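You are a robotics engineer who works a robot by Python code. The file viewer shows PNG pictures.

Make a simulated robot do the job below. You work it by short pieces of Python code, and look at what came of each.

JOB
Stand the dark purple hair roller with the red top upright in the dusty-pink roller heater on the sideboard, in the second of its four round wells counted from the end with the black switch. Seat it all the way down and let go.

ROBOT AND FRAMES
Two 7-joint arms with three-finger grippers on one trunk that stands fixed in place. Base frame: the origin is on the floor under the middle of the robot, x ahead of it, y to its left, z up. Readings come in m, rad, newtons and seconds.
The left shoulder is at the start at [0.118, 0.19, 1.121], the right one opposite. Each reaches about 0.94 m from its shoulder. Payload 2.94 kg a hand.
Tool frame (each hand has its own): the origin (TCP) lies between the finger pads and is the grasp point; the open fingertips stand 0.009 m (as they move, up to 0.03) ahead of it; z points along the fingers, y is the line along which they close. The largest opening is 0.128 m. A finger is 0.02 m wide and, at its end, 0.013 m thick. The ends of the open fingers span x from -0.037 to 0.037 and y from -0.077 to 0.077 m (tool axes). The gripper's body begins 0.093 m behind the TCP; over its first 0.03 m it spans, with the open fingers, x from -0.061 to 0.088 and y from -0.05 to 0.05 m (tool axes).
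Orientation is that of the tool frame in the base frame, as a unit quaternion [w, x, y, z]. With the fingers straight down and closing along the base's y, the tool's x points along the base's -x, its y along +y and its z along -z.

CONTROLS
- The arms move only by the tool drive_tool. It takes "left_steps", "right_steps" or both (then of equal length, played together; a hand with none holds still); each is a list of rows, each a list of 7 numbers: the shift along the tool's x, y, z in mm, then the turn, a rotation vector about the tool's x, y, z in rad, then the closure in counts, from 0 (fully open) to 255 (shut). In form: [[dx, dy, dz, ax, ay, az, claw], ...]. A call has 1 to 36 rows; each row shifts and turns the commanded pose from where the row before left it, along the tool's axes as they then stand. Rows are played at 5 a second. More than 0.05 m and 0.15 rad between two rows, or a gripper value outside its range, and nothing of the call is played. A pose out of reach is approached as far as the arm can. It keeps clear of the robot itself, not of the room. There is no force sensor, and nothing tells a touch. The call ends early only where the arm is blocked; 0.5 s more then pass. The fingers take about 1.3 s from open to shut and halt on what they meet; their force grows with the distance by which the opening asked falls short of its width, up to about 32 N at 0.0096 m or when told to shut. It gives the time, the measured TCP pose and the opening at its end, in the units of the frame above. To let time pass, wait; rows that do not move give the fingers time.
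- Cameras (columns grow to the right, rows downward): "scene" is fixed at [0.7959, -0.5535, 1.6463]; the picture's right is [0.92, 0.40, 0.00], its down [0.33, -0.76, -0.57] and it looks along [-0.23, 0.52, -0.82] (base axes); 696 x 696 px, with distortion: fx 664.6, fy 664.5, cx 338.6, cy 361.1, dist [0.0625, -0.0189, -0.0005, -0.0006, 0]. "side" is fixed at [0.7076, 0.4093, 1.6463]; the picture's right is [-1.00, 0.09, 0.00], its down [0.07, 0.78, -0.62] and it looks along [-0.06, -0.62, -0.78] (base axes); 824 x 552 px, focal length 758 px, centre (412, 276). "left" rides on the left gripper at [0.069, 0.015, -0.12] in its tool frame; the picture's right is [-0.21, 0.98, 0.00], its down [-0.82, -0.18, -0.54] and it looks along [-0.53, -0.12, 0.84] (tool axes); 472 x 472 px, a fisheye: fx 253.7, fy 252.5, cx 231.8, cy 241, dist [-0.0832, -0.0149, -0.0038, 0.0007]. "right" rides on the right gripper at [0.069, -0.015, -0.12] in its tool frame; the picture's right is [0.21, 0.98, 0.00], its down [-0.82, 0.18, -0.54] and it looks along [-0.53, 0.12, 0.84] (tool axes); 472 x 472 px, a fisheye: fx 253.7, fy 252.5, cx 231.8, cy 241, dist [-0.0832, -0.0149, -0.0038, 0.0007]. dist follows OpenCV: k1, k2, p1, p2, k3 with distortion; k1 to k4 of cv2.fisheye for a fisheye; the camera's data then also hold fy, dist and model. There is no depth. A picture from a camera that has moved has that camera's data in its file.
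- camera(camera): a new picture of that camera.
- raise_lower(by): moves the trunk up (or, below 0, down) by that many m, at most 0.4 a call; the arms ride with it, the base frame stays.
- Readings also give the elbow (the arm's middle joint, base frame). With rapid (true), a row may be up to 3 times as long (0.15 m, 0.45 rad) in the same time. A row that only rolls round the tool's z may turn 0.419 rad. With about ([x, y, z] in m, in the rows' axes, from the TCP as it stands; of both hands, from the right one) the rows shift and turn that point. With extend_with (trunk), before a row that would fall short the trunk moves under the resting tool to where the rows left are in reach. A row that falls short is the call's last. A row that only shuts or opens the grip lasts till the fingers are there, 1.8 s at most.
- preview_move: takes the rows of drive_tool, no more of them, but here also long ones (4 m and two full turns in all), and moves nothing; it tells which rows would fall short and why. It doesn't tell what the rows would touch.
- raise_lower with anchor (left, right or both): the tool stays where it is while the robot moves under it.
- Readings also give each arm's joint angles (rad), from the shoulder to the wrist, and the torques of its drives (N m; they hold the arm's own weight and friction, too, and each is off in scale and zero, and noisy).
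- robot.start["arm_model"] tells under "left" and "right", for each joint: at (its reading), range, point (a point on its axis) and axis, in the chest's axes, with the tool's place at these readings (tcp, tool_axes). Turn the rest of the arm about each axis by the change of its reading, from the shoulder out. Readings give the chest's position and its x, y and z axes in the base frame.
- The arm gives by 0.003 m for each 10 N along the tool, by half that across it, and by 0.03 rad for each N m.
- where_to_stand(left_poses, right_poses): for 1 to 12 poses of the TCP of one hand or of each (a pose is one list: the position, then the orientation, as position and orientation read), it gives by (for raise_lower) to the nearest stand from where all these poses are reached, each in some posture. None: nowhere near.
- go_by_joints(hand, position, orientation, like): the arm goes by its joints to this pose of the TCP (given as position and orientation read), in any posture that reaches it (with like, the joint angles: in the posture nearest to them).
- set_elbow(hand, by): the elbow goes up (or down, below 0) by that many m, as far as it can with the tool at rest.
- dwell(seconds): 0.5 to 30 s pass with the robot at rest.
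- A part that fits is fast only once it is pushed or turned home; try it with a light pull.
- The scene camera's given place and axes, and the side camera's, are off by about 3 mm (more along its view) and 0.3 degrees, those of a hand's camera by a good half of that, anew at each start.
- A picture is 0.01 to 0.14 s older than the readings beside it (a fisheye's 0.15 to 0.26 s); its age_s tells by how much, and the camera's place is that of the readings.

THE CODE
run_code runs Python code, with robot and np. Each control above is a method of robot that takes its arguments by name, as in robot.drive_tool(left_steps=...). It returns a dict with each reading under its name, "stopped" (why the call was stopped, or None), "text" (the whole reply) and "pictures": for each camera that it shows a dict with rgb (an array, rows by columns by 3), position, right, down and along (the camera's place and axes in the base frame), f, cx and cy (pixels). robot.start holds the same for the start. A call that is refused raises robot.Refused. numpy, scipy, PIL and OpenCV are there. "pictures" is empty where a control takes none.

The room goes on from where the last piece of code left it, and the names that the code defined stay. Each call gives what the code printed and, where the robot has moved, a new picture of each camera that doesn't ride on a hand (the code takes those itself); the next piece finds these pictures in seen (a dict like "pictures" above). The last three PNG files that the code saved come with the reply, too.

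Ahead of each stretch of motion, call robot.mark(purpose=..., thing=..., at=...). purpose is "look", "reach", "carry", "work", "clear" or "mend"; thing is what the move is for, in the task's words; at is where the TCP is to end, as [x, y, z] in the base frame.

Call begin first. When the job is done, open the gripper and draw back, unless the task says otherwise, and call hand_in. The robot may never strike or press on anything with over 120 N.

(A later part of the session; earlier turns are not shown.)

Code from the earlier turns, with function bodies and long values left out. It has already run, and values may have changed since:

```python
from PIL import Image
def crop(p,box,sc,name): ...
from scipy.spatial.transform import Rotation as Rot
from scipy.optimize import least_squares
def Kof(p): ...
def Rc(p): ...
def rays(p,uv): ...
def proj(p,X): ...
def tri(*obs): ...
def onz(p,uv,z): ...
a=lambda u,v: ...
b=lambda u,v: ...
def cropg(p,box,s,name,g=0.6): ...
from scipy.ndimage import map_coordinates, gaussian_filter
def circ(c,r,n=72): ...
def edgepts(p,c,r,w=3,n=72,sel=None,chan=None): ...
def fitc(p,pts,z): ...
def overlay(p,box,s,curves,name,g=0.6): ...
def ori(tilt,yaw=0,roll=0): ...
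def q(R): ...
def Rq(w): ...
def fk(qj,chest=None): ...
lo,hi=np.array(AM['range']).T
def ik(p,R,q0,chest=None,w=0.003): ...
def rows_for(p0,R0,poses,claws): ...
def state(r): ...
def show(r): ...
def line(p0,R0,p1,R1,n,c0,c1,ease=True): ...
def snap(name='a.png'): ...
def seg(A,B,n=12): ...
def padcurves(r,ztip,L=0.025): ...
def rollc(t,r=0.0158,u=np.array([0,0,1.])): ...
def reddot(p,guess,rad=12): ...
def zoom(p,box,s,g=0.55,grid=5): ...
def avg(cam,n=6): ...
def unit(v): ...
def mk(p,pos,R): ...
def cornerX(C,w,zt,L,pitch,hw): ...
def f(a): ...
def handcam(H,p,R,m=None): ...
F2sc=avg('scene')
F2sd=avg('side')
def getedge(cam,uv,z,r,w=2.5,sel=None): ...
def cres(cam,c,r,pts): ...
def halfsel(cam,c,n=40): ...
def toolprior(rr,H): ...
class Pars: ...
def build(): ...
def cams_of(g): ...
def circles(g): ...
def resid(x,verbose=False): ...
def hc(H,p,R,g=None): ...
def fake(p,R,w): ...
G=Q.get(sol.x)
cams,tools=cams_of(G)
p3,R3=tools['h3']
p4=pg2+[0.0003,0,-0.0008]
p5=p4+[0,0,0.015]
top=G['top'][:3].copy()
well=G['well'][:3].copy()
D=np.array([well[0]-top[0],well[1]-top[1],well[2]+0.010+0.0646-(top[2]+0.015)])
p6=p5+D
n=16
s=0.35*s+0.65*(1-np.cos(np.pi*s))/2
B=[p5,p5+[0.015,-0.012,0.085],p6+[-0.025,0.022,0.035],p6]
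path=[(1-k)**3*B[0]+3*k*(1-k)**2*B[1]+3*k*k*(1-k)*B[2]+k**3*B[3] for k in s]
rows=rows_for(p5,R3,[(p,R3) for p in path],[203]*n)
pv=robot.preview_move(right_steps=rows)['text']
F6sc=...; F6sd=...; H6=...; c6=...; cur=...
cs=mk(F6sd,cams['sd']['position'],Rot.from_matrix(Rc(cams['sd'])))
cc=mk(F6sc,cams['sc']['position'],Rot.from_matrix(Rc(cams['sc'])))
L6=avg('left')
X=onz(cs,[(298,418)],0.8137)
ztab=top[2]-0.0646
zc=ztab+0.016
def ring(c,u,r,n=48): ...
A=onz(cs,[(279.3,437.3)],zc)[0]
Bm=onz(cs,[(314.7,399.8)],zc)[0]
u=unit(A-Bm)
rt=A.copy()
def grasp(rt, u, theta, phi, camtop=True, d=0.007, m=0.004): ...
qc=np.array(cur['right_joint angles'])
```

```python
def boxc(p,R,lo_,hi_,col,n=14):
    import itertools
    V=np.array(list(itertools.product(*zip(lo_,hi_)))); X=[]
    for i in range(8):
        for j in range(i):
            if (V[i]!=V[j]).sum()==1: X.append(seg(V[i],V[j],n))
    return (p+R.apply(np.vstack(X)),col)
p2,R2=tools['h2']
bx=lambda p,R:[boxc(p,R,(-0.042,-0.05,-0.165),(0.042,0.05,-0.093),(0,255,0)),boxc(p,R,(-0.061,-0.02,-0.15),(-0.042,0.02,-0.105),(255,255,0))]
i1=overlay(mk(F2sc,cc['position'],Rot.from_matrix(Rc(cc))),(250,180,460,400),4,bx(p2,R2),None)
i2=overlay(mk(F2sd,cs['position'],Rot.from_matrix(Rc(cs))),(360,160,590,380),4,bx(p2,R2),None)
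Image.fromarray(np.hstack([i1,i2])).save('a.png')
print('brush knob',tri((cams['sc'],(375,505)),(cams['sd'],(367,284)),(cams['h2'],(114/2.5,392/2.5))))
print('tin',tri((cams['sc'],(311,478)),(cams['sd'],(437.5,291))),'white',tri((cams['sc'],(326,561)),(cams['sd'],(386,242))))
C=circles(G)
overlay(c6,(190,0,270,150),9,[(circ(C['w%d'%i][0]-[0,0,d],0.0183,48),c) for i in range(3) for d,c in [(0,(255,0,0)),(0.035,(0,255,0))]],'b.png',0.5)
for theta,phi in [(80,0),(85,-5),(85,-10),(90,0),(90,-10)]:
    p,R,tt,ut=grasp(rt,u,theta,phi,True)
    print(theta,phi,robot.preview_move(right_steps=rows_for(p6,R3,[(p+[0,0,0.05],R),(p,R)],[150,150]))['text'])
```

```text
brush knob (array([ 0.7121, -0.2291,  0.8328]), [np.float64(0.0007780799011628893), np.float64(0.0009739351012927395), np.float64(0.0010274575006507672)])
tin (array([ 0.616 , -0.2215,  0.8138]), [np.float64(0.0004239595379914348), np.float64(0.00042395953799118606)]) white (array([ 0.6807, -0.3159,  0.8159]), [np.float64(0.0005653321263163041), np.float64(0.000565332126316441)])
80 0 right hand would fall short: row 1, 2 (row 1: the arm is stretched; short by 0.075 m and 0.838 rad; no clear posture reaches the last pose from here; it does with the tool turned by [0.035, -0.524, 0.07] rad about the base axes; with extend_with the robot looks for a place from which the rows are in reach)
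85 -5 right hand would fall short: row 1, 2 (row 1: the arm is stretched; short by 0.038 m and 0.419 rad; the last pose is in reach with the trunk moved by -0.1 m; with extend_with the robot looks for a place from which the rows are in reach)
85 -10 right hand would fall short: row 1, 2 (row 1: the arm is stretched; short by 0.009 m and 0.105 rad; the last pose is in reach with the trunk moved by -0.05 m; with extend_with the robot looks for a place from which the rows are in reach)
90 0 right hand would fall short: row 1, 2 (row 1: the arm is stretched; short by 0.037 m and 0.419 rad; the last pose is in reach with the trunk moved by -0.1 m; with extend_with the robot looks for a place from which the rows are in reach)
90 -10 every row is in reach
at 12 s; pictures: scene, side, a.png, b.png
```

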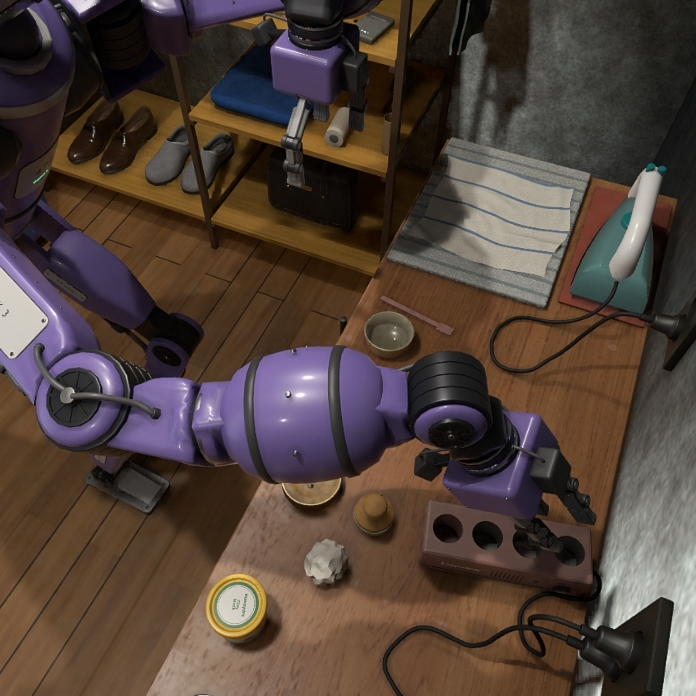

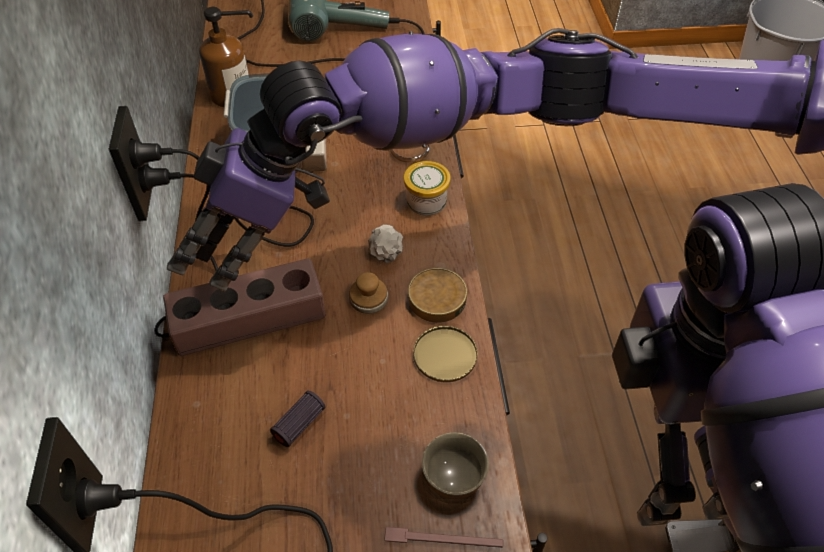

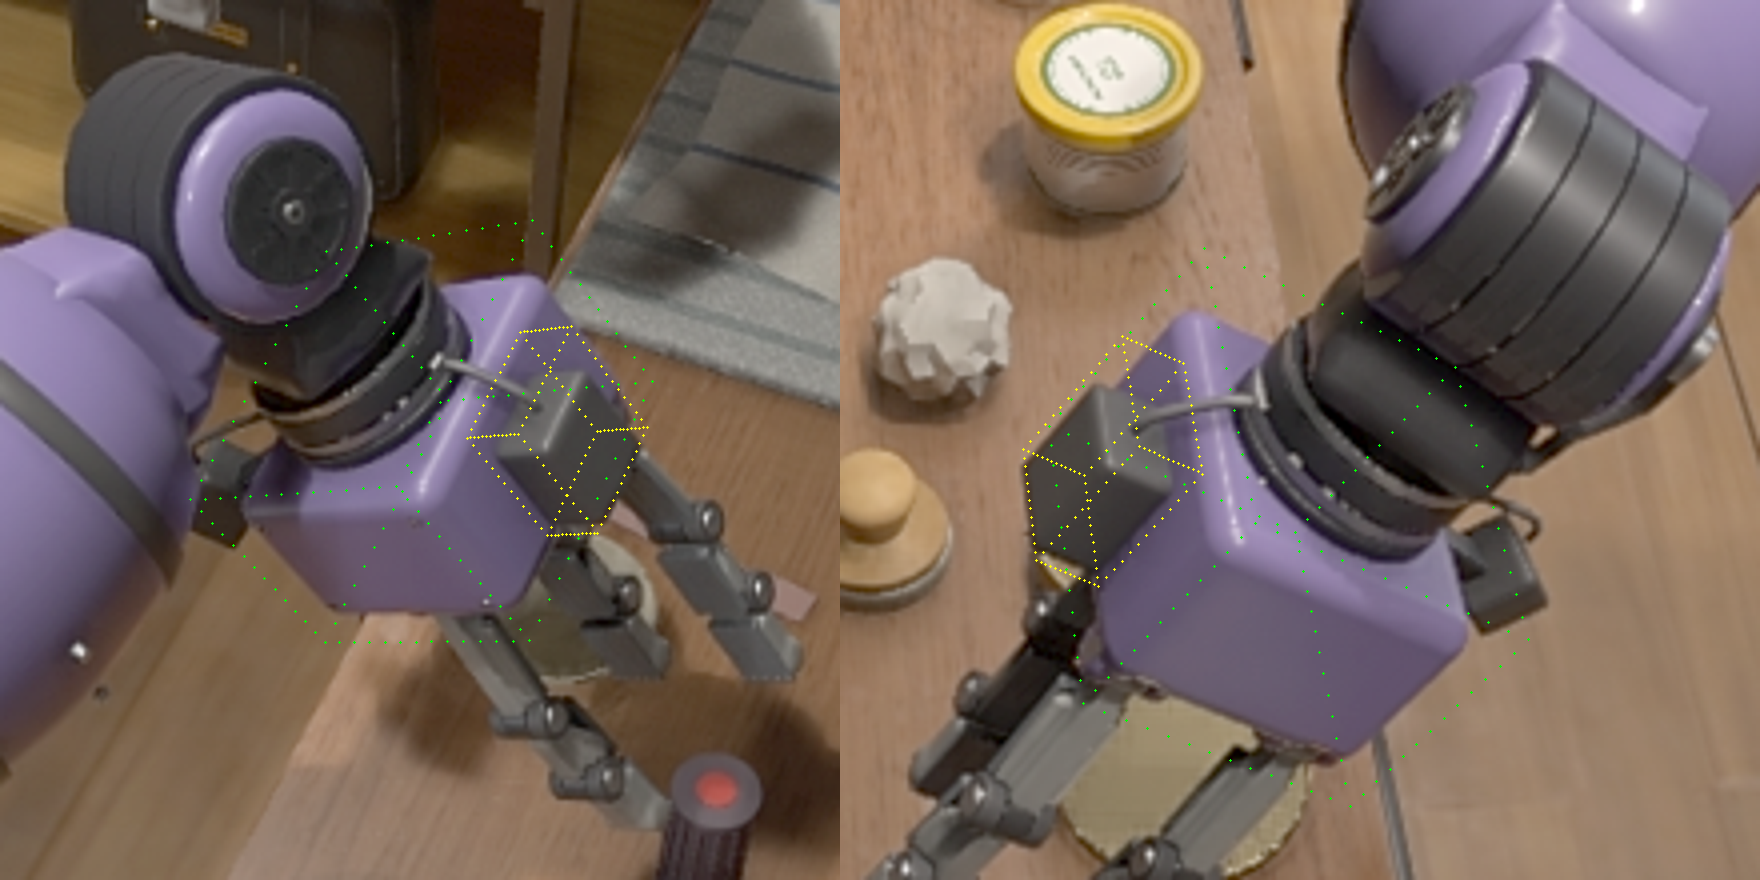

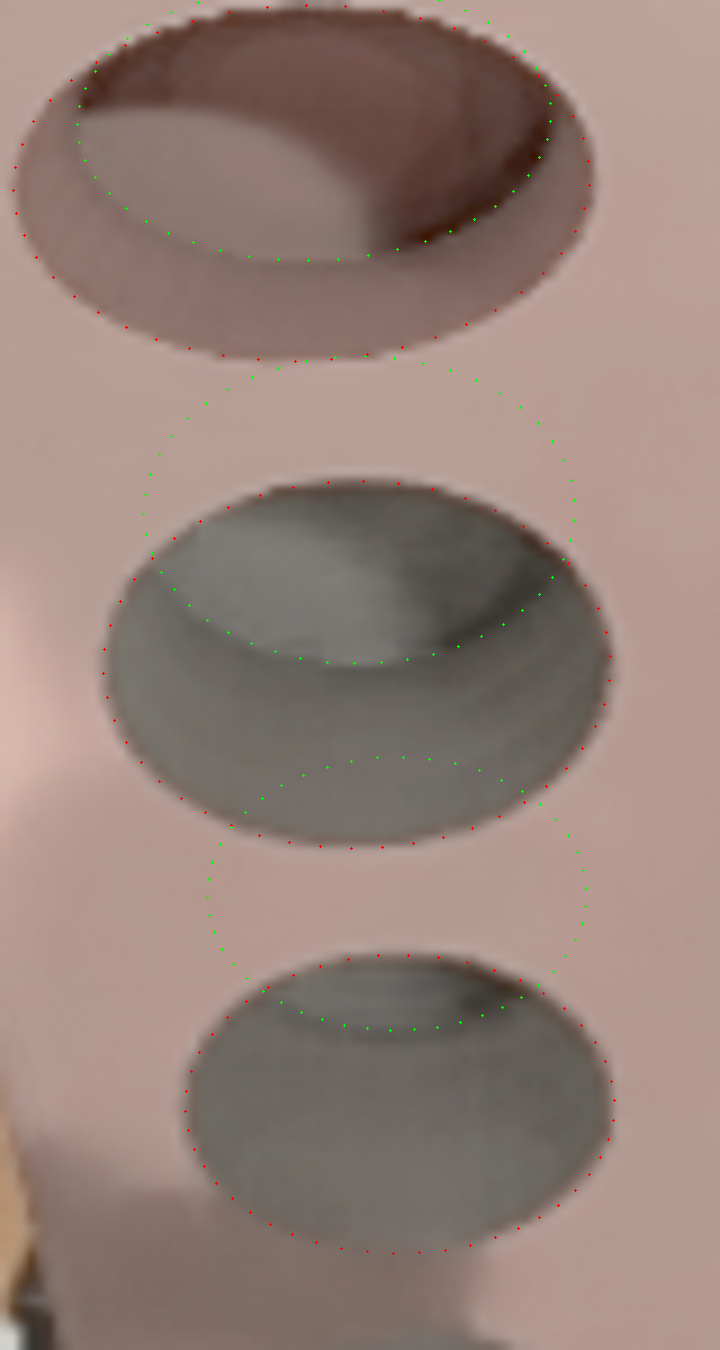

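```python
pk,Rk,tt,ut=grasp(rt,u,90,-11,True,d=0.0075,m=0.0035)
print(pk,tt,ut)
def place(yaw,pitch,ins,tt,ut,L=0.0646):
    R=Rot.from_euler('z',yaw,degrees=True)*Rot.from_euler('y',pitch,degrees=True)*Rot.from_matrix(np.array([[0,0,1],[0,-1,0],[1,0,0.]]).T)
    bt=tt-L*ut
    return well-[0,0,ins]-R.apply(bt),R
def slerp(Ra,Rb,k): return Ra*Rot.from_rotvec((Ra.inv()*Rb).as_rotvec()*k)
pre=pk-0.05*Rk.apply([0,0,1])
xk,_=ik(pk,Rk,np.r_[qc[:6],-0.3],cur)
for yaw in [-15,-20,-25,-30]:
    pl,Rl=place(yaw,3,0.004,tt,ut)
    print(yaw,pl,np.degrees((Rk.inv()*Rl).magnitude()))
    x=xk.copy(); 
    for k in np.linspace(0,1,6):
        pp_=pk+(pl-pk)*k+[0,0,0.06*min(1,k*4)]; x,e=ik(pp_,slerp(Rk,Rl,k),x,cur); print('  ',x.round(2),round(e,4),fk(x,cur)[2][3],fk(x,cur)[2][5])
    print(robot.preview_move(right_steps=rows_for(p6,R3,[(pre,Rk),(pk,Rk),(pk+[-0.01,0,0.05],Rk),(pl+[0,0,0.04],Rl),(pl,Rl)],[150]*5))['text'])
```

```text
[ 0.8126 -0.0316  0.8358] [0.0205 0.     0.0225] [ 1.  0. -0.]
-15 [ 0.8808 -0.2017  0.8933] 98.7809565182604
   [ 1.96  0.4  -0.94  0.58 -2.15  1.56 -0.28] 0.0 [ 0.4786 -0.1549  1.0672] [ 0.7789 -0.001   1.0695]
   [ 1.83  0.66 -0.84  1.12 -2.26  1.52  0.07] 0.0001 [ 0.4707 -0.2591  1.0497] [ 0.7299 -0.0524  1.1126]
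   [ 1.69  0.78 -0.77  1.39 -2.47  1.38  0.35] 0.0 [ 0.4477 -0.3169  1.0224] [ 0.6866 -0.0919  1.1008]
   [ 1.54  0.83 -0.7   1.53 -2.76  1.23  0.63] 0.0 [ 0.4211 -0.3493  0.9873] [ 0.6559 -0.119   1.0623]
   [ 2.26  1.01 -2.03  1.57 -2.86  0.98  1.88] 0.0011 [ 0.4444 -0.3418  1.1919] [ 0.6435 -0.1338  1.0159]
   [ 2.45  0.72 -2.57  1.47 -2.86  1.15  2.61] 0.0076 [ 0.4663 -0.2422  1.2275] [ 0.6535 -0.1328  0.9689]
right hand would fall short: row 4, 5 (row 4: joint 3, 5 at its end (1 is at the shoulder); short by 0.019 m and 0.14 rad; another posture of the arm reaches the last pose; with extend_with the robot looks for a place from which the rows are in reach)
-20 [ 0.8813 -0.2     0.8933] 100.95980000468576
   [ 1.96  0.4  -0.94  0.58 -2.15  1.56 -0.28] 0.0 [ 0.4786 -0.1549  1.0672] [ 0.7789 -0.001   1.0695]
   [ 1.84  0.65 -0.85  1.11 -2.28  1.53  0.09] 0.0001 [ 0.4712 -0.2568  1.0501] [ 0.7291 -0.0483  1.1119]
   [ 1.7   0.77 -0.78  1.38 -2.49  1.41  0.39] 0.0 [ 0.4499 -0.3119  1.0236] [ 0.686  -0.0831  1.0996]
   [ 1.56  0.82 -0.73  1.52 -2.81  1.28  0.68] 0.0 [ 0.4262 -0.3415  0.9902] [ 0.6566 -0.1053  1.0608]
   [ 2.12  1.01 -1.8   1.55 -2.86  1.1   1.74] 0.0005 [ 0.4466 -0.3487  1.155 ] [ 0.6464 -0.1161  1.0142]
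   [ 2.37  0.77 -2.39  1.44 -2.86  1.23  2.46] 0.0001 [ 0.4683 -0.2624  1.2051] [ 0.6579 -0.1187  0.9659]
every row is in reach
-25 [ 0.882  -0.1984  0.8933] 103.2821147674482
   [ 1.96  0.4  -0.94  0.58 -2.15  1.56 -0.28] 0.0 [ 0.4786 -0.1549  1.0672] [ 0.7789 -0.001   1.0695]
   [ 1.84  0.65 -0.85  1.11 -2.29  1.54  0.11] 0.0001 [ 0.4717 -0.2544  1.0505] [ 0.7286 -0.0442  1.1113]
   [ 1.71  0.76 -0.8   1.38 -2.52  1.43  0.42] 0.0 [ 0.4522 -0.3064  1.0251] [ 0.6858 -0.0742  1.0983]
   [ 1.59  0.8  -0.77  1.51 -2.84  1.33  0.73] 0.0 [ 0.4315 -0.3328  0.9936] [ 0.6581 -0.0916  1.0592]
   [ 2.06  0.97 -1.69  1.52 -2.86  1.2   1.67] 0.0003 [ 0.4512 -0.3417  1.1343] [ 0.6509 -0.0983  1.0128]
   [ 2.26  0.8  -2.19  1.39 -2.86  1.32  2.3 ] 0.0001 [ 0.4707 -0.275   1.1759] [ 0.6665 -0.0979  0.9658]
every row is in reach
-30 [ 0.8828 -0.1968  0.8933] 105.73764885359859
   [ 1.96  0.4  -0.94  0.58 -2.15  1.56 -0.28] 0.0 [ 0.4786 -0.1549  1.0672] [ 0.7789 -0.001   1.0695]
   [ 1.84  0.64 -0.86  1.11 -2.3   1.54  0.13] 0.0001 [ 0.4723 -0.2518  1.0511] [ 0.7282 -0.04    1.1106]
   [ 1.73  0.75 -0.82  1.37 -2.55  1.45  0.45] 0.0 [ 0.4547 -0.3005  1.0267] [ 0.6862 -0.0653  1.097 ]
   [ 1.63  0.79 -0.82  1.48 -2.86  1.37  0.79] 0.0 [ 0.4378 -0.3252  1.0016] [ 0.6605 -0.078   1.0576]
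   [ 2.02  0.93 -1.62  1.48 -2.86  1.29  1.63] 0.0002 [ 0.4566 -0.3299  1.12  ] [ 0.6567 -0.0809  1.0114]
   [ 2.18  0.79 -2.03  1.33 -2.86  1.4   2.18] 0.0001 [ 0.4737 -0.274   1.1506] [ 0.6769 -0.078   0.9658]
every row is in reach
at 12 s; pictures: scene, side
```

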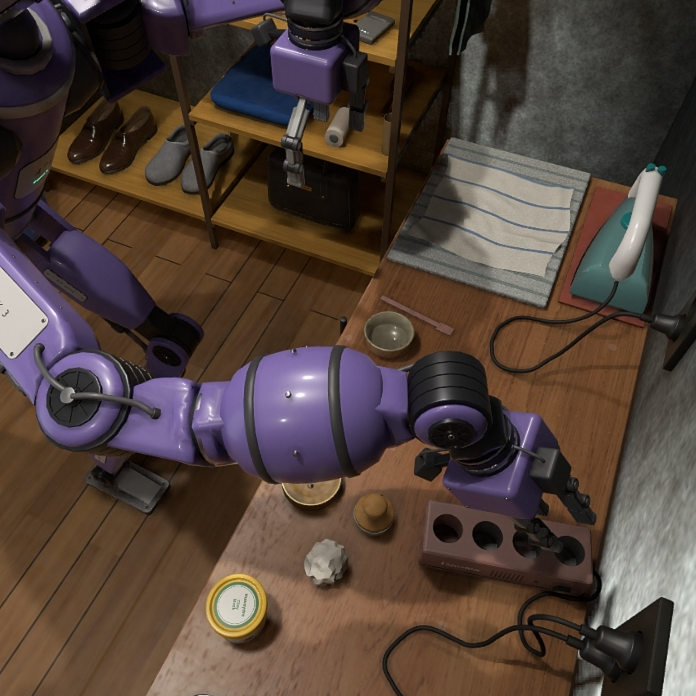

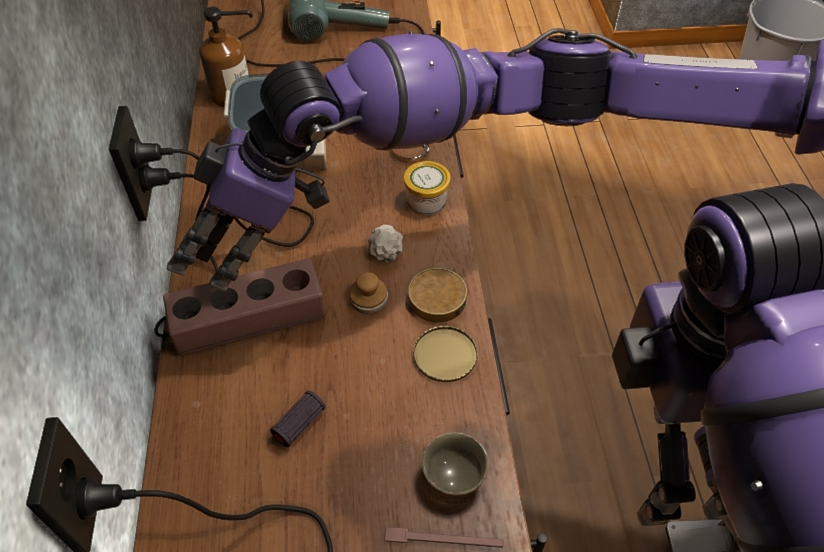

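```python
def ikj(p,R,q0,j5):
    def f(x):
        P,RR,_=fk(x,cur); return np.r_[P-p,0.3*(RR*R.inv()).as_rotvec(),0.1*(x[4]-j5),0.0003*(x-q0)]
    r=least_squares(f,np.clip(q0,lo+1e-3,hi-1e-3),bounds=(lo,hi)); return r.x,np.linalg.norm(r.fun[:7])
for yaw in [-25,-30,-35,-40,-45]:
    pl,Rl=place(yaw,3,0.004,tt,ut)
    for j5 in [-2.85,-2.75,-2.6]:
        x,e=ikj(pl,Rl,np.array([2.18,0.79,-2.03,1.33,-2.8,1.4,2.18]),j5); print(yaw,j5,x.round(2),round(e,4),fk(x,cur)[2][3],fk(x,cur)[2][5])
    x,e=ik(pl,Rl,np.array([1.3,0.8,-0.7,1.4,-0.5,-1.2,-2.0]),cur); print('   flipped',x.round(2),round(e,4),fk(x,cur)[2][3])
```

```text
-25 -2.85 [ 2.2   0.7  -2.29  1.29 -2.85  1.3   2.42] 0.0 [ 0.4794 -0.2477  1.1433] [ 0.6665 -0.098   0.9058]
-25 -2.75 [ 2.27  0.63 -2.45  1.29 -2.75  1.26  2.53] 0.0 [ 0.4815 -0.2211  1.1597] [ 0.6665 -0.098   0.9058]
-25 -2.6 [ 2.31  0.56 -2.57  1.28 -2.66  1.23  2.59] 0.0066 [ 0.4818 -0.1969  1.1693] [ 0.6679 -0.095   0.907 ]
   flipped [ 1.36  0.61 -0.66  1.29 -0.61 -1.15 -1.68] 0.0 [ 0.3945 -0.2976  0.901 ]
-30 -2.85 [ 2.12  0.69 -2.13  1.22 -2.85  1.37  2.3 ] 0.0 [ 0.4796 -0.2493  1.1194] [ 0.6769 -0.078   0.9058]
-30 -2.75 [ 2.19  0.64 -2.28  1.22 -2.75  1.34  2.39] 0.0 [ 0.4822 -0.229   1.1364] [ 0.6769 -0.078   0.9058]
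-30 -2.6 [ 2.28  0.55 -2.5   1.22 -2.6   1.28  2.51] 0.0 [ 0.4832 -0.194   1.1566] [ 0.6769 -0.078   0.9058]
   flipped [ 1.4   0.56 -0.67  1.22 -0.63 -1.23 -1.66] 0.0 [ 0.4041 -0.2766  0.9046]
-35 -2.85 [ 2.06  0.66 -2.01  1.14 -2.85  1.43  2.21] 0.0 [ 0.48   -0.2417  1.0977] [ 0.6889 -0.0591  0.9058]
-35 -2.75 [ 2.13  0.63 -2.14  1.14 -2.75  1.41  2.28] 0.0 [ 0.4826 -0.2263  1.1139] [ 0.6889 -0.0591  0.9058]
-35 -2.6 [ 2.21  0.56 -2.35  1.13 -2.6   1.35  2.39] 0.0 [ 0.4843 -0.1994  1.1344] [ 0.6889 -0.0591  0.9058]
   flipped [ 1.45  0.51 -0.68  1.13 -0.66 -1.3  -1.63] 0.0 [ 0.4138 -0.2542  0.9107]
-40 -2.85 [ 2.02  0.61 -1.91  1.03 -2.85  1.48  2.13] 0.0 [ 0.48   -0.2269  1.0784] [ 0.7026 -0.0412  0.9058]
-40 -2.75 [ 2.07  0.59 -2.03  1.03 -2.75  1.46  2.2 ] 0.0 [ 0.4824 -0.2155  1.0928] [ 0.7026 -0.0412  0.9058]
-40 -2.6 [ 2.15  0.54 -2.22  1.03 -2.6   1.41  2.28] 0.0 [ 0.4843 -0.1951  1.112 ] [ 0.7026 -0.0412  0.9058]
   flipped [ 1.5   0.46 -0.69  1.02 -0.67 -1.36 -1.6 ] 0.0001 [ 0.4235 -0.2303  0.9197]
-45 -2.85 [ 1.98  0.54 -1.83  0.9  -2.85  1.51  2.07] 0.0 [ 0.479  -0.2057  1.0608] [ 0.7178 -0.0246  0.9058]
-45 -2.75 [ 2.03  0.53 -1.95  0.9  -2.75  1.5   2.12] 0.0 [ 0.4811 -0.1974  1.0729] [ 0.7178 -0.0246  0.9058]
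-45 -2.6 [ 2.09  0.49 -2.12  0.9  -2.6   1.46  2.2 ] 0.0 [ 0.483  -0.1825  1.0895] [ 0.7178 -0.0246  0.9058]
   flipped [ 1.56  0.4  -0.7   0.89 -0.68 -1.42 -1.56] 0.0001 [ 0.4332 -0.2039  0.9323]
at 12 s; pictures: none, as the robot has not moved
```

```python
robot.mark(purpose='mend',thing='fallen hair roller: grip it anew across all three fingers',at=[float(v) for v in pk])
pre=pk-0.04*Rk.apply([0,0,1])
ang=(R3.inv()*Rk).magnitude(); n=22
s=np.arange(1,n+1)/n; s=0.6*s+0.4*(1-np.cos(np.pi*s))/2
B=[p6,p6+[-0.05,0.05,0.0],pre+[-0.01,-0.02,0.04],pre]
bez=lambda B,k:(1-k)**3*B[0]+3*k*(1-k)**2*B[1]+3*k*k*(1-k)*B[2]+k**3*B[3]
poses=[(bez(B,k),slerp(R3,Rk,k)) for k in s]
rows=rows_for(p6,R3,poses,[203,203,190,178,165]+[165]*(n-5))
print(ang,np.abs(np.array(rows)[:,3:6]).max(),max(np.linalg.norm(r_[3:6]) for r_ in rows))
tipc=np.array([[x,y,0.03] for x in (-0.037,0.037) for y in (-0.037,0.037)])
for p_,R_ in poses[::3]: print(p_,(p_+R_.apply(tipc))[:,2].min(),(p_+R_.apply(np.vstack([tipc,[[0.09,0,-0.13],[-0.061,0,-0.1]]])))[:,0].max())
pv=robot.preview_move(right_steps=rows)['text']; print(pv)
if 'every row' in pv:
    cur=robot.drive_tool(right_steps=rows); show(cur); print(pre,q(Rk))
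    r7=cur; H7=avg('right'); F7sc=avg('scene'); F7sd=avg('side')
    c7=hc(H7,pre,Rk)
    overlay(c7,(130,90,350,300),5,padcurves(fake(pre,Rk,cur['right_width']),0.030,0.028)+[(ring(rt,u,0.016),(0,255,255)),(ring(rt-0.0646*u,u,0.016),(0,255,255))],'a.png')
```

```text
2.238751174099573 0.11965415441366951 0.12477835245793734
[ 0.8952 -0.2058  0.9429] 0.8923226738161841 0.9454719828603787
[ 0.8785 -0.1858  0.9413] 0.8893533038289849 0.935196922612407
[ 0.858  -0.1561  0.9366] 0.8841061288999854 0.9182747577105324
[ 0.8371 -0.1197  0.9278] 0.876505555303702 0.8947483417002746
[ 0.8199 -0.0831  0.9153] 0.8670821218707047 0.8677619532088224
[ 0.8093 -0.0537  0.9008] 0.8567882743909513 0.8610104653780095
[ 0.8058 -0.0351  0.8867] 0.8468446682882633 0.8613369365705656
[ 0.8069 -0.0265  0.875 ] 0.8385407027835091 0.8629371021073697
every row is in reach
{'stopped': None, 'time_s': 16.7, 'right_position': [0.8065, -0.0268, 0.8749], 'right_orientation': [0.085, 0.91, 0.405, 0.038], 'right_width': 0.0451, 'right_joint angles': [1.941, 0.372, -0.674, 0.639, -2.382, 1.695, -0.311], 'right_joint torques': [37.51, 6.45, 5.36, 5.55, -0.15, -0.23, 0.01], 'right_elbow': [0.4758, -0.1521, 1.0656], 'chest position': [0.0686, -0.0, 1.1218]}
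[ 0.8069 -0.0265  0.875 ] [0.0876556255254277, 0.9103384773894606, 0.40261327388459334, 0.03876724893404239]
right [0. 0. 0.] 2.0315706117564427
scene [0. 0. 0.] 0.661607063307571
side [0. 0. 0.] 0.67027564028622
at 17 s; pictures: scene, side, a.png
```

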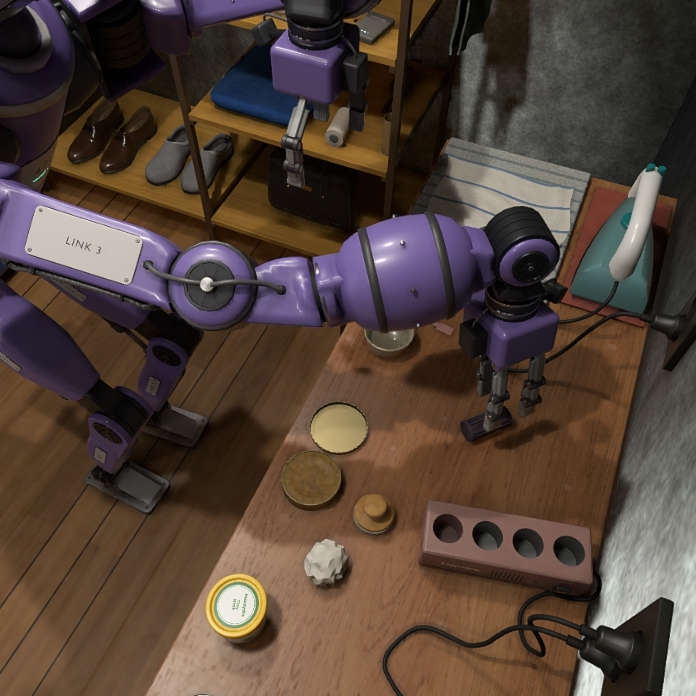

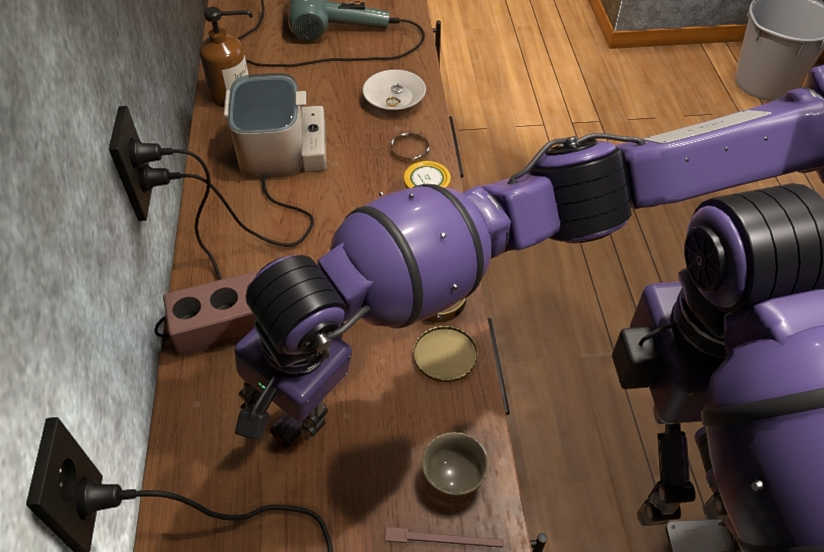

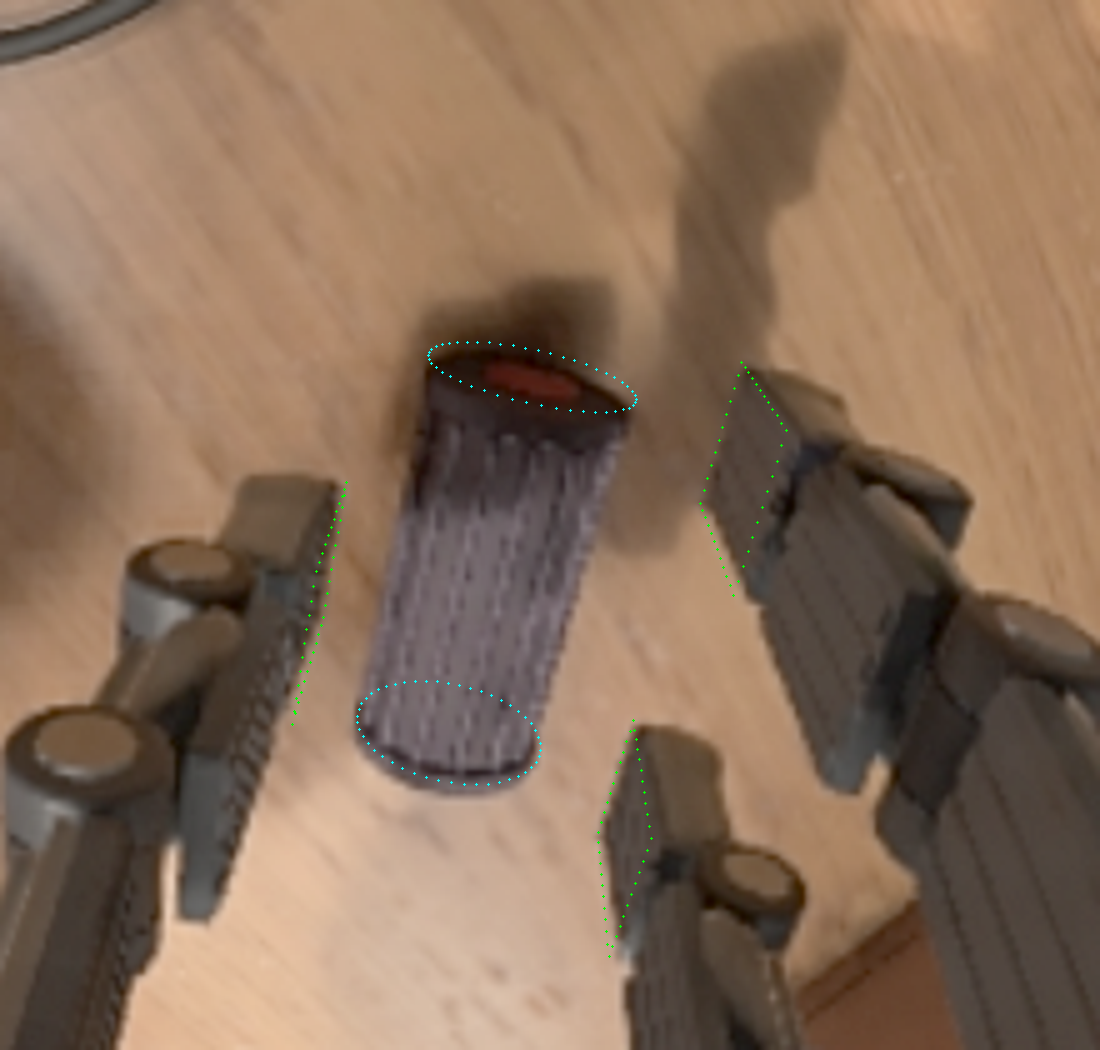

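```python
def edges3d(cam,X,sel,w=3,sgn=0):
    uv=proj(cam,X); img=cam['rgb'].astype(float); out=[]
    tang=np.gradient(uv,axis=0); nr=np.c_[tang[:,1],-tang[:,0]]; nr/=np.linalg.norm(nr,axis=1,keepdims=True)
    s=np.linspace(-w,w,int(w*16)+1)
    for q_,d in zip(uv[sel],nr[sel]):
        L=q_+s[:,None]*d
        v=np.array([map_coordinates(img[...,k],[L[:,1],L[:,0]],order=1,mode='nearest') for k in range(3)]).T
        g=gaussian_filter(np.linalg.norm(np.gradient(v,axis=0),axis=1),5); j=np.argmax(g)
        if 1<j<len(s)-2: out.append(L[j])
    return np.array(out)
def polyres(uv,pts):
    d=np.linalg.norm(pts[:,None]-uv[None],axis=2); j=np.clip(d.argmin(1),1,len(uv)-2)
    T=uv[j+1]-uv[j-1]; T/=np.linalg.norm(T,axis=1,keepdims=True); e=pts-uv[j]
    return e[:,0]*T[:,1]-e[:,1]*T[:,0]
def outer(cam,c,ax,out,n=120,lim=0.15):
    X=ring(c,ax,0.016,n); uv=proj(cam,X); c0=proj(cam,c)[0]; o=unit(proj(cam,c+0.01*out)[0]-c0)
    d=uv-c0; h_=d@o; return X,(h_>lim*h_.max())
def sides(cam,t,ax,r,a0=0.008,a1=0.057,n=25):
    out=[]
    d=cam['position']-t; d=d-ax*(d@ax); D=np.linalg.norm(d); e1=d/D; e2=np.cross(ax,e1); al=np.arccos(r/D)
    for sg in (1,-1): out.append(seg(t-a0*ax,t-a1*ax,n)+r*(np.cos(al)*e1+sg*np.sin(al)*e2))
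    return out
t_,ax=rt.copy(),u.copy(); rb=0.0153
for it in range(3):
    X,sel=outer(c7,t_,ax,ax); e_top=edges3d(c7,X,sel,w=2.5)
    X,sel=outer(c7,t_-0.0646*ax,ax,-ax); e_bot=edges3d(c7,X,sel,w=3)
    e_s=[edges3d(c7,X,np.ones(len(X),bool),w=2.5) for X in sides(c7,t_,ax,rb)]
    def f(a):
        t=np.array([a[0],a[1],a[4]]); ax=np.array([np.cos(a[2]),np.sin(a[2]),0])
        return np.r_[polyres(proj(c7,ring(t,ax,0.016,400)),e_top),polyres(proj(c7,ring(t-0.0646*ax,ax,0.016,400)),e_bot),
          np.concatenate([polyres(proj(c7,X),e) for X,e in zip(sides(c7,t,ax,a[3],0,0.0646,200),e_s)]),(a[4]-zc)/0.0003]
    s_=least_squares(f,[t_[0],t_[1],np.arctan2(ax[1],ax[0]),rb,zc],x_scale=[.001,.001,.01,.001,.001],loss='soft_l1',f_scale=0.4)
    a_=s_.x; t_=np.array([a_[0],a_[1],a_[4]]); ax=np.array([np.cos(a_[2]),np.sin(a_[2]),0]); rb=a_[3]
    print(t_,np.degrees(a_[2]),rb,np.median(np.abs(s_.fun)))
print('shift along/across',(t_-rt)@u,(t_-rt)@np.cross([0,0,1],u))
i1=overlay(c7,(180,140,300,265),7,[(ring(t_,ax,0.016),(0,255,255)),(ring(t_-0.0646*ax,ax,0.016),(0,255,255))],None)
c7s=mk(F7sc,cc['position'],Rot.from_matrix(Rc(cc)))
i2=overlay(c7s,(440,345,565,470),7,padcurves(fake(pre,Rk,cur['right_width']),0.030,0.028)+[(ring(t_,ax,0.016),(0,255,255)),(ring(t_-0.0646*ax,ax,0.016),(0,255,255))],None)
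Image.fromarray(np.hstack([i1,i2])).save('a.png')
```

```text
[ 0.8287 -0.0204  0.8138] 47.18380069922859 0.015451859319898129 0.2611793651065615
[ 0.8281 -0.0205  0.8145] 47.24277811116925 0.015433973504381374 0.2647317740280225
[ 0.828  -0.0208  0.8142] 47.1893070871605 0.015413374607372554 0.29020691553349676
shift along/across -0.002127412596563542 0.00013416083507343388
at 17 s; pictures: a.png
```

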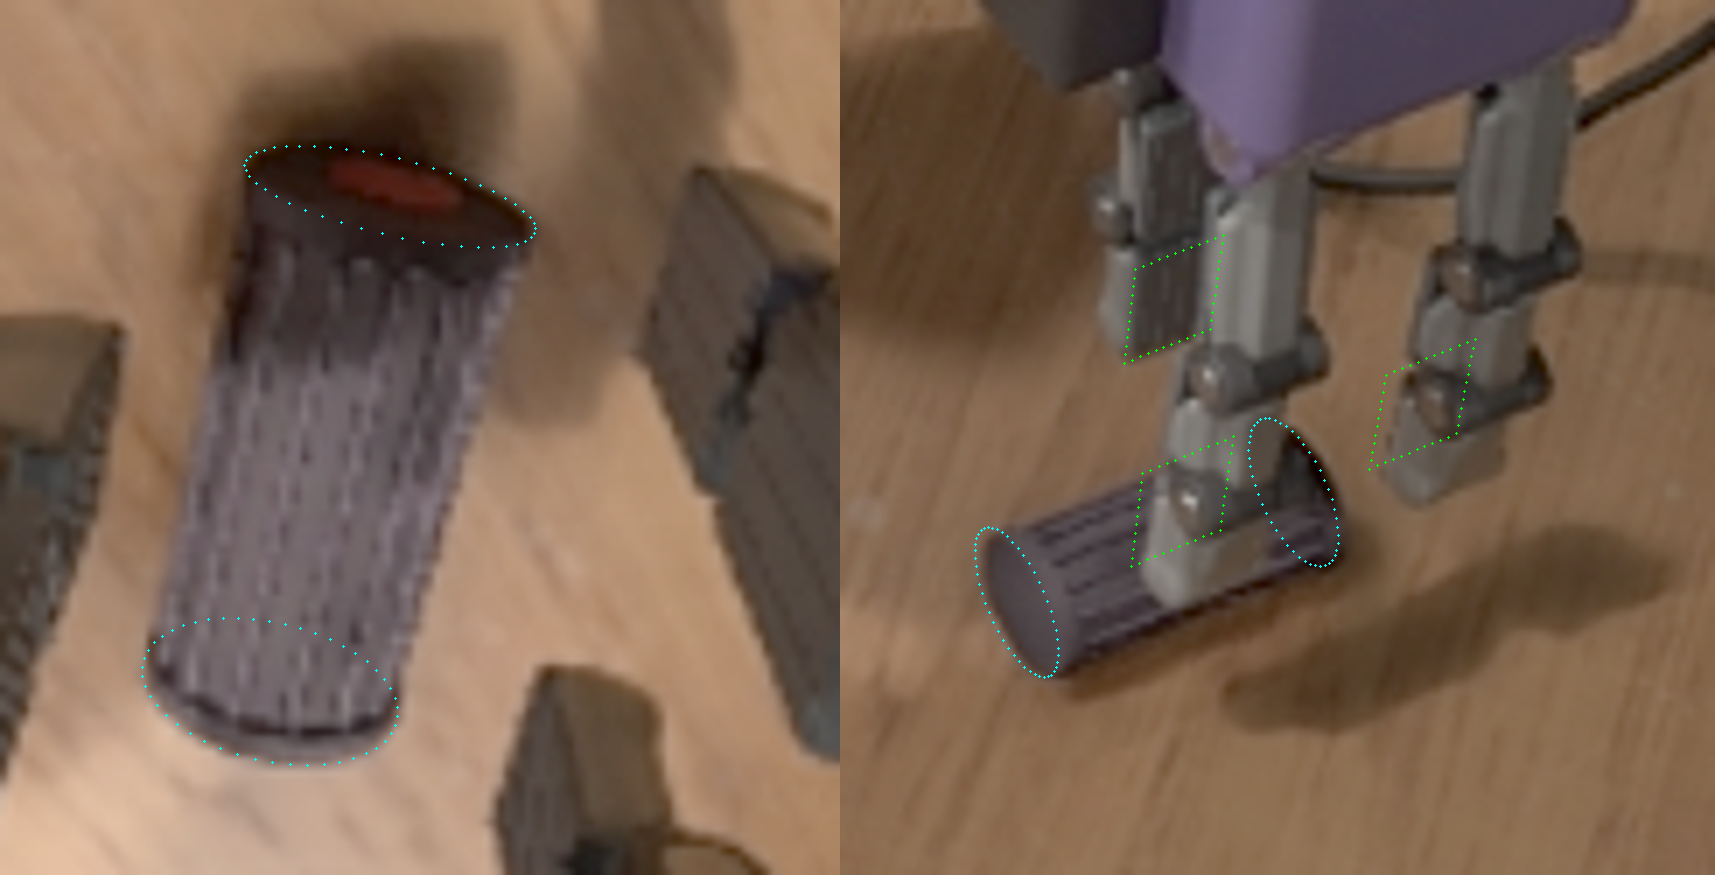

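```python
rt2=np.array([t_[0],t_[1],0.8140]); u2=ax.copy()
pk,Rk2,tt,ut=grasp(rt2,u2,90,-11,True,d=0.0075,m=0.0035)
poses,cl=line(pre,Rk,pk,Rk2,5,172,172)
cur=robot.drive_tool(right_steps=rows_for(pre,Rk,poses,cl)); show(cur); print(pk,q(Rk2))
r8=cur; H8=avg('right'); F8sc=avg('scene')
c8=hc(H8,pk,Rk2)
def fitroller(cam,t_,ax,fixz=None,selS=None,its=3,w=2.5):
    rb=0.0154
    for it in range(its):
        X,sel=outer(cam,t_,ax,ax); e_top=edges3d(cam,X,sel,w=w)
        X,sel=outer(cam,t_-0.0646*ax,ax,-ax); e_bot=edges3d(cam,X,sel,w=w)
        e_s=[edges3d(cam,X,np.ones(len(X),bool) if selS is None else selS[i],w=w) for i,X in enumerate(sides(cam,t_,ax,rb))]
        e1=unit(np.cross(ax,[0,1,0.3])); e2=np.cross(ax,e1)
        def un(a): return a[:3],unit(ax+a[3]*e1+a[4]*e2)
        def f(a):
            t,A=un(a)
            return np.r_[polyres(proj(cam,ring(t,A,0.016,400)),e_top),polyres(proj(cam,ring(t-0.0646*A,A,0.016,400)),e_bot),
              np.concatenate([polyres(proj(cam,X),e) for X,e in zip(sides(cam,t,A,rb,0,0.0646,200),e_s)]),
              [] if fixz is None else [(t[2]-fixz)/0.0003,A[2]/0.001]]
        s_=least_squares(f,[*t_,0,0],x_scale=[.001,.001,.001,.01,.01],loss='soft_l1',f_scale=0.4)
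        t_,ax=un(s_.x)
    return t_,ax,np.median(np.abs(s_.fun))
t8,a8,e=fitroller(c8,rt2,u2,0.8140); print(Rk2.inv().apply(t8-pk),Rk2.inv().apply(a8),e)
rr_=lambda t,A:[(ring(t,A,0.016),(0,255,255)),(ring(t-0.0646*A,A,0.016),(0,255,255))]
i1=overlay(c8,(170,145,310,280),6,rr_(t8,a8)+padcurves(fake(pk,Rk2,cur['right_width']),0.030,0.028),None)
i2=overlay(mk(F8sc,cc['position'],Rot.from_matrix(Rc(cc))),(450,375,540,465),9,padcurves(fake(pk,Rk2,cur['right_width']),0.030,0.028)+rr_(t8,a8),None)
Image.fromarray(np.hstack([i1,i2])).save('a.png')
```

```text
{'stopped': None, 'time_s': 18.2, 'right_position': [0.8134, -0.0336, 0.8359], 'right_orientation': [0.084, 0.912, 0.399, 0.036], 'right_width': 0.0412, 'right_joint angles': [1.92, 0.349, -0.693, 0.553, -2.386, 1.607, -0.333], 'right_joint torques': [37.83, 7.47, 4.3, 5.43, -0.16, -0.23, 0.0], 'right_elbow': [0.4728, -0.1425, 1.0584], 'chest position': [0.0686, 0.0001, 1.1218]}
[ 0.8109 -0.0329  0.8361] [0.0878330556077786, 0.9121811592486361, 0.39842078815700177, 0.03836355847375085]
right [0. 0. 0.] 2.8727453293607215
scene [0. 0. 0.] 0.6620777939101876
[ 0.0198 -0.0012  0.0225] [ 0.9999 -0.0118 -0.0024] 0.24085891784216032
at 18 s; pictures: scene, side, a.png
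```

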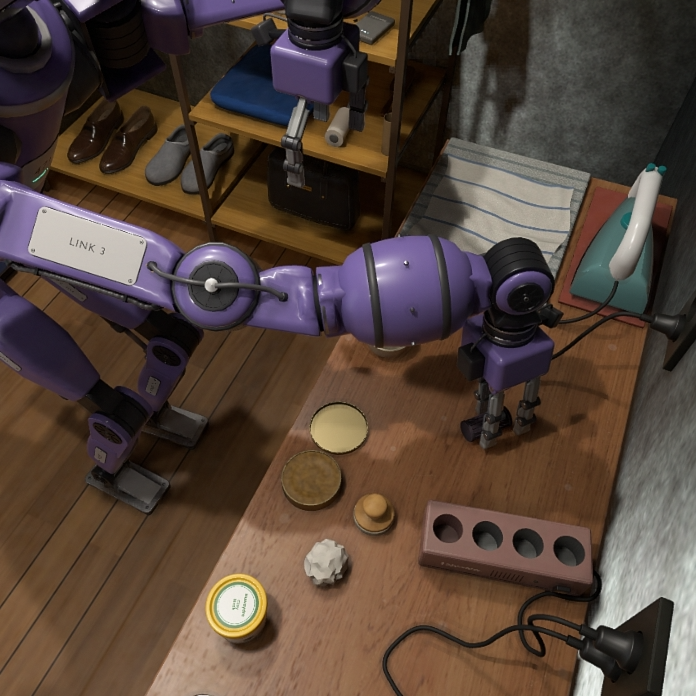

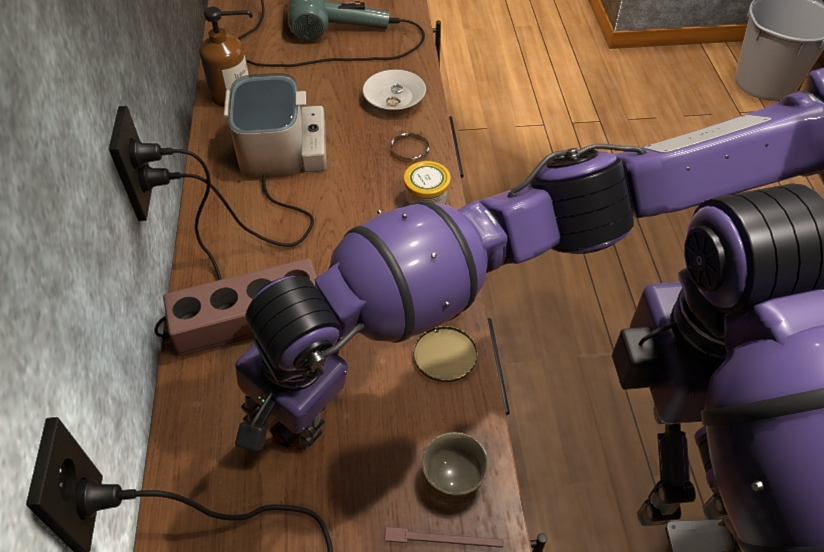

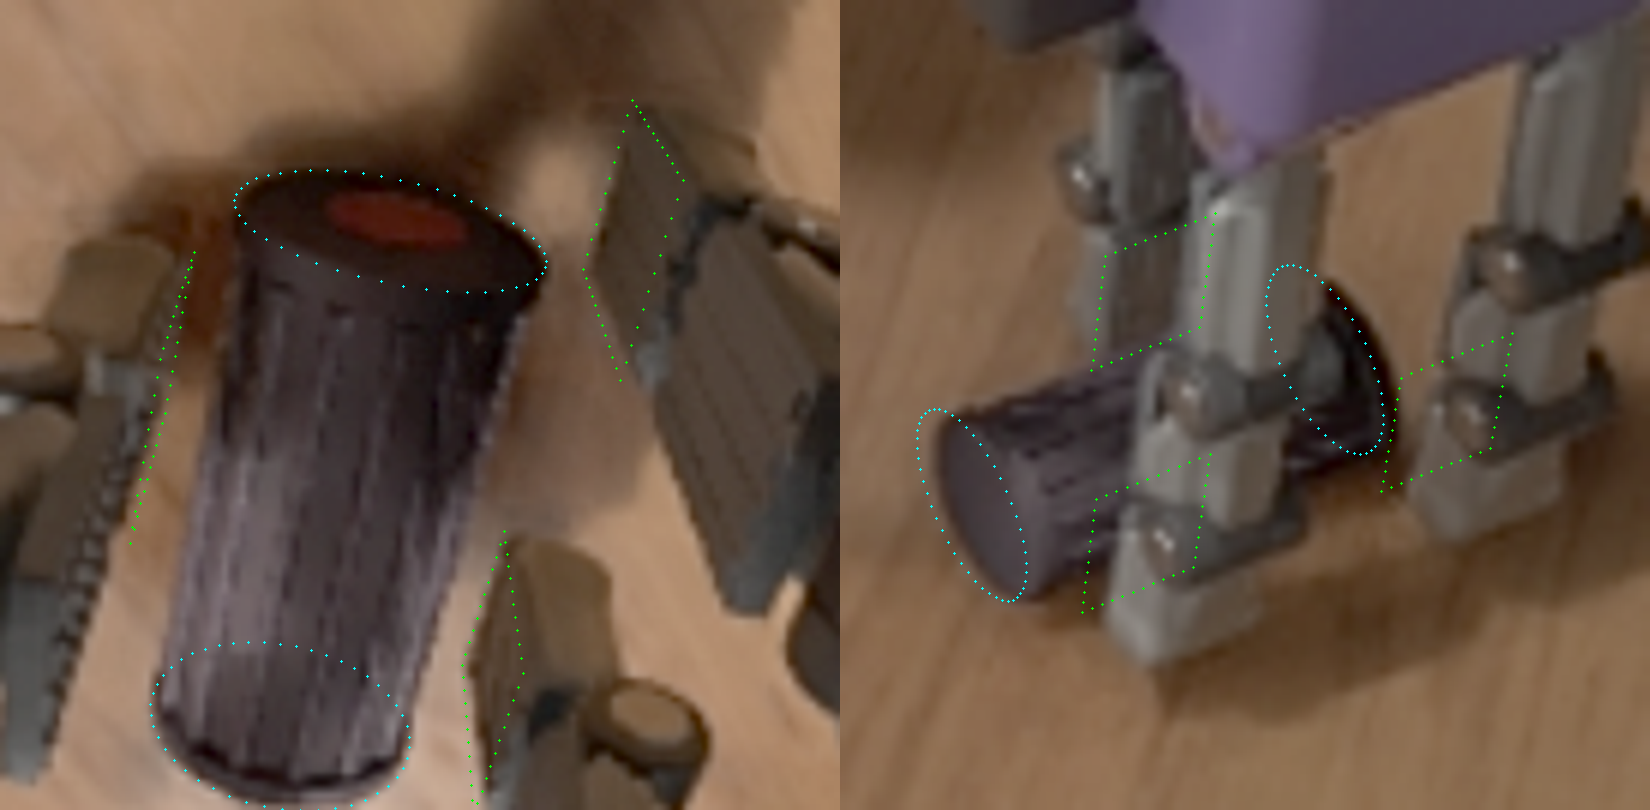

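```python
cur=robot.drive_tool(right_steps=[[-1.2,-0.8,0,0,0,0,180],[0,0,0,0,0,0,192],[0,0,0,0,0,0,212],[0,0,0,0,0,0,212]]); show(cur)
p9=pk+Rk2.apply([-0.0012,-0.0008,0]); R9=Rk2
r9=cur; H9=avg('right'); c9=hc(H9,p9,R9)
t9,a9,e=fitroller(c9,p9+R9.apply([0.021,0,0.0225]),u2); print(R9.inv().apply(t9-p9),R9.inv().apply(a9),e)
overlay(c9,(170,145,310,290),7,rr_(t9,a9)+padcurves(fake(p9,R9,cur['right_width']),0.030,0.028),'a.png')
```

```text
{'stopped': None, 'time_s': 19.4, 'right_position': [0.8119, -0.0325, 0.836], 'right_orientation': [0.084, 0.912, 0.4, 0.036], 'right_width': 0.0314, 'right_joint angles': [1.909, 0.356, -0.695, 0.578, -2.384, 1.616, -0.325], 'right_joint torques': [37.06, 6.95, 4.81, 5.33, -0.25, -0.2, 0.03], 'right_elbow': [0.4758, -0.1479, 1.0563], 'chest position': [0.0686, 0.0001, 1.1218]}
right [0. 0. 0.] 3.3695742756664857
[ 0.0215 -0.0005  0.0196] [ 0.9996 -0.001  -0.0278] 0.24182512853822746
at 19 s; pictures: scene, side, a.png
```

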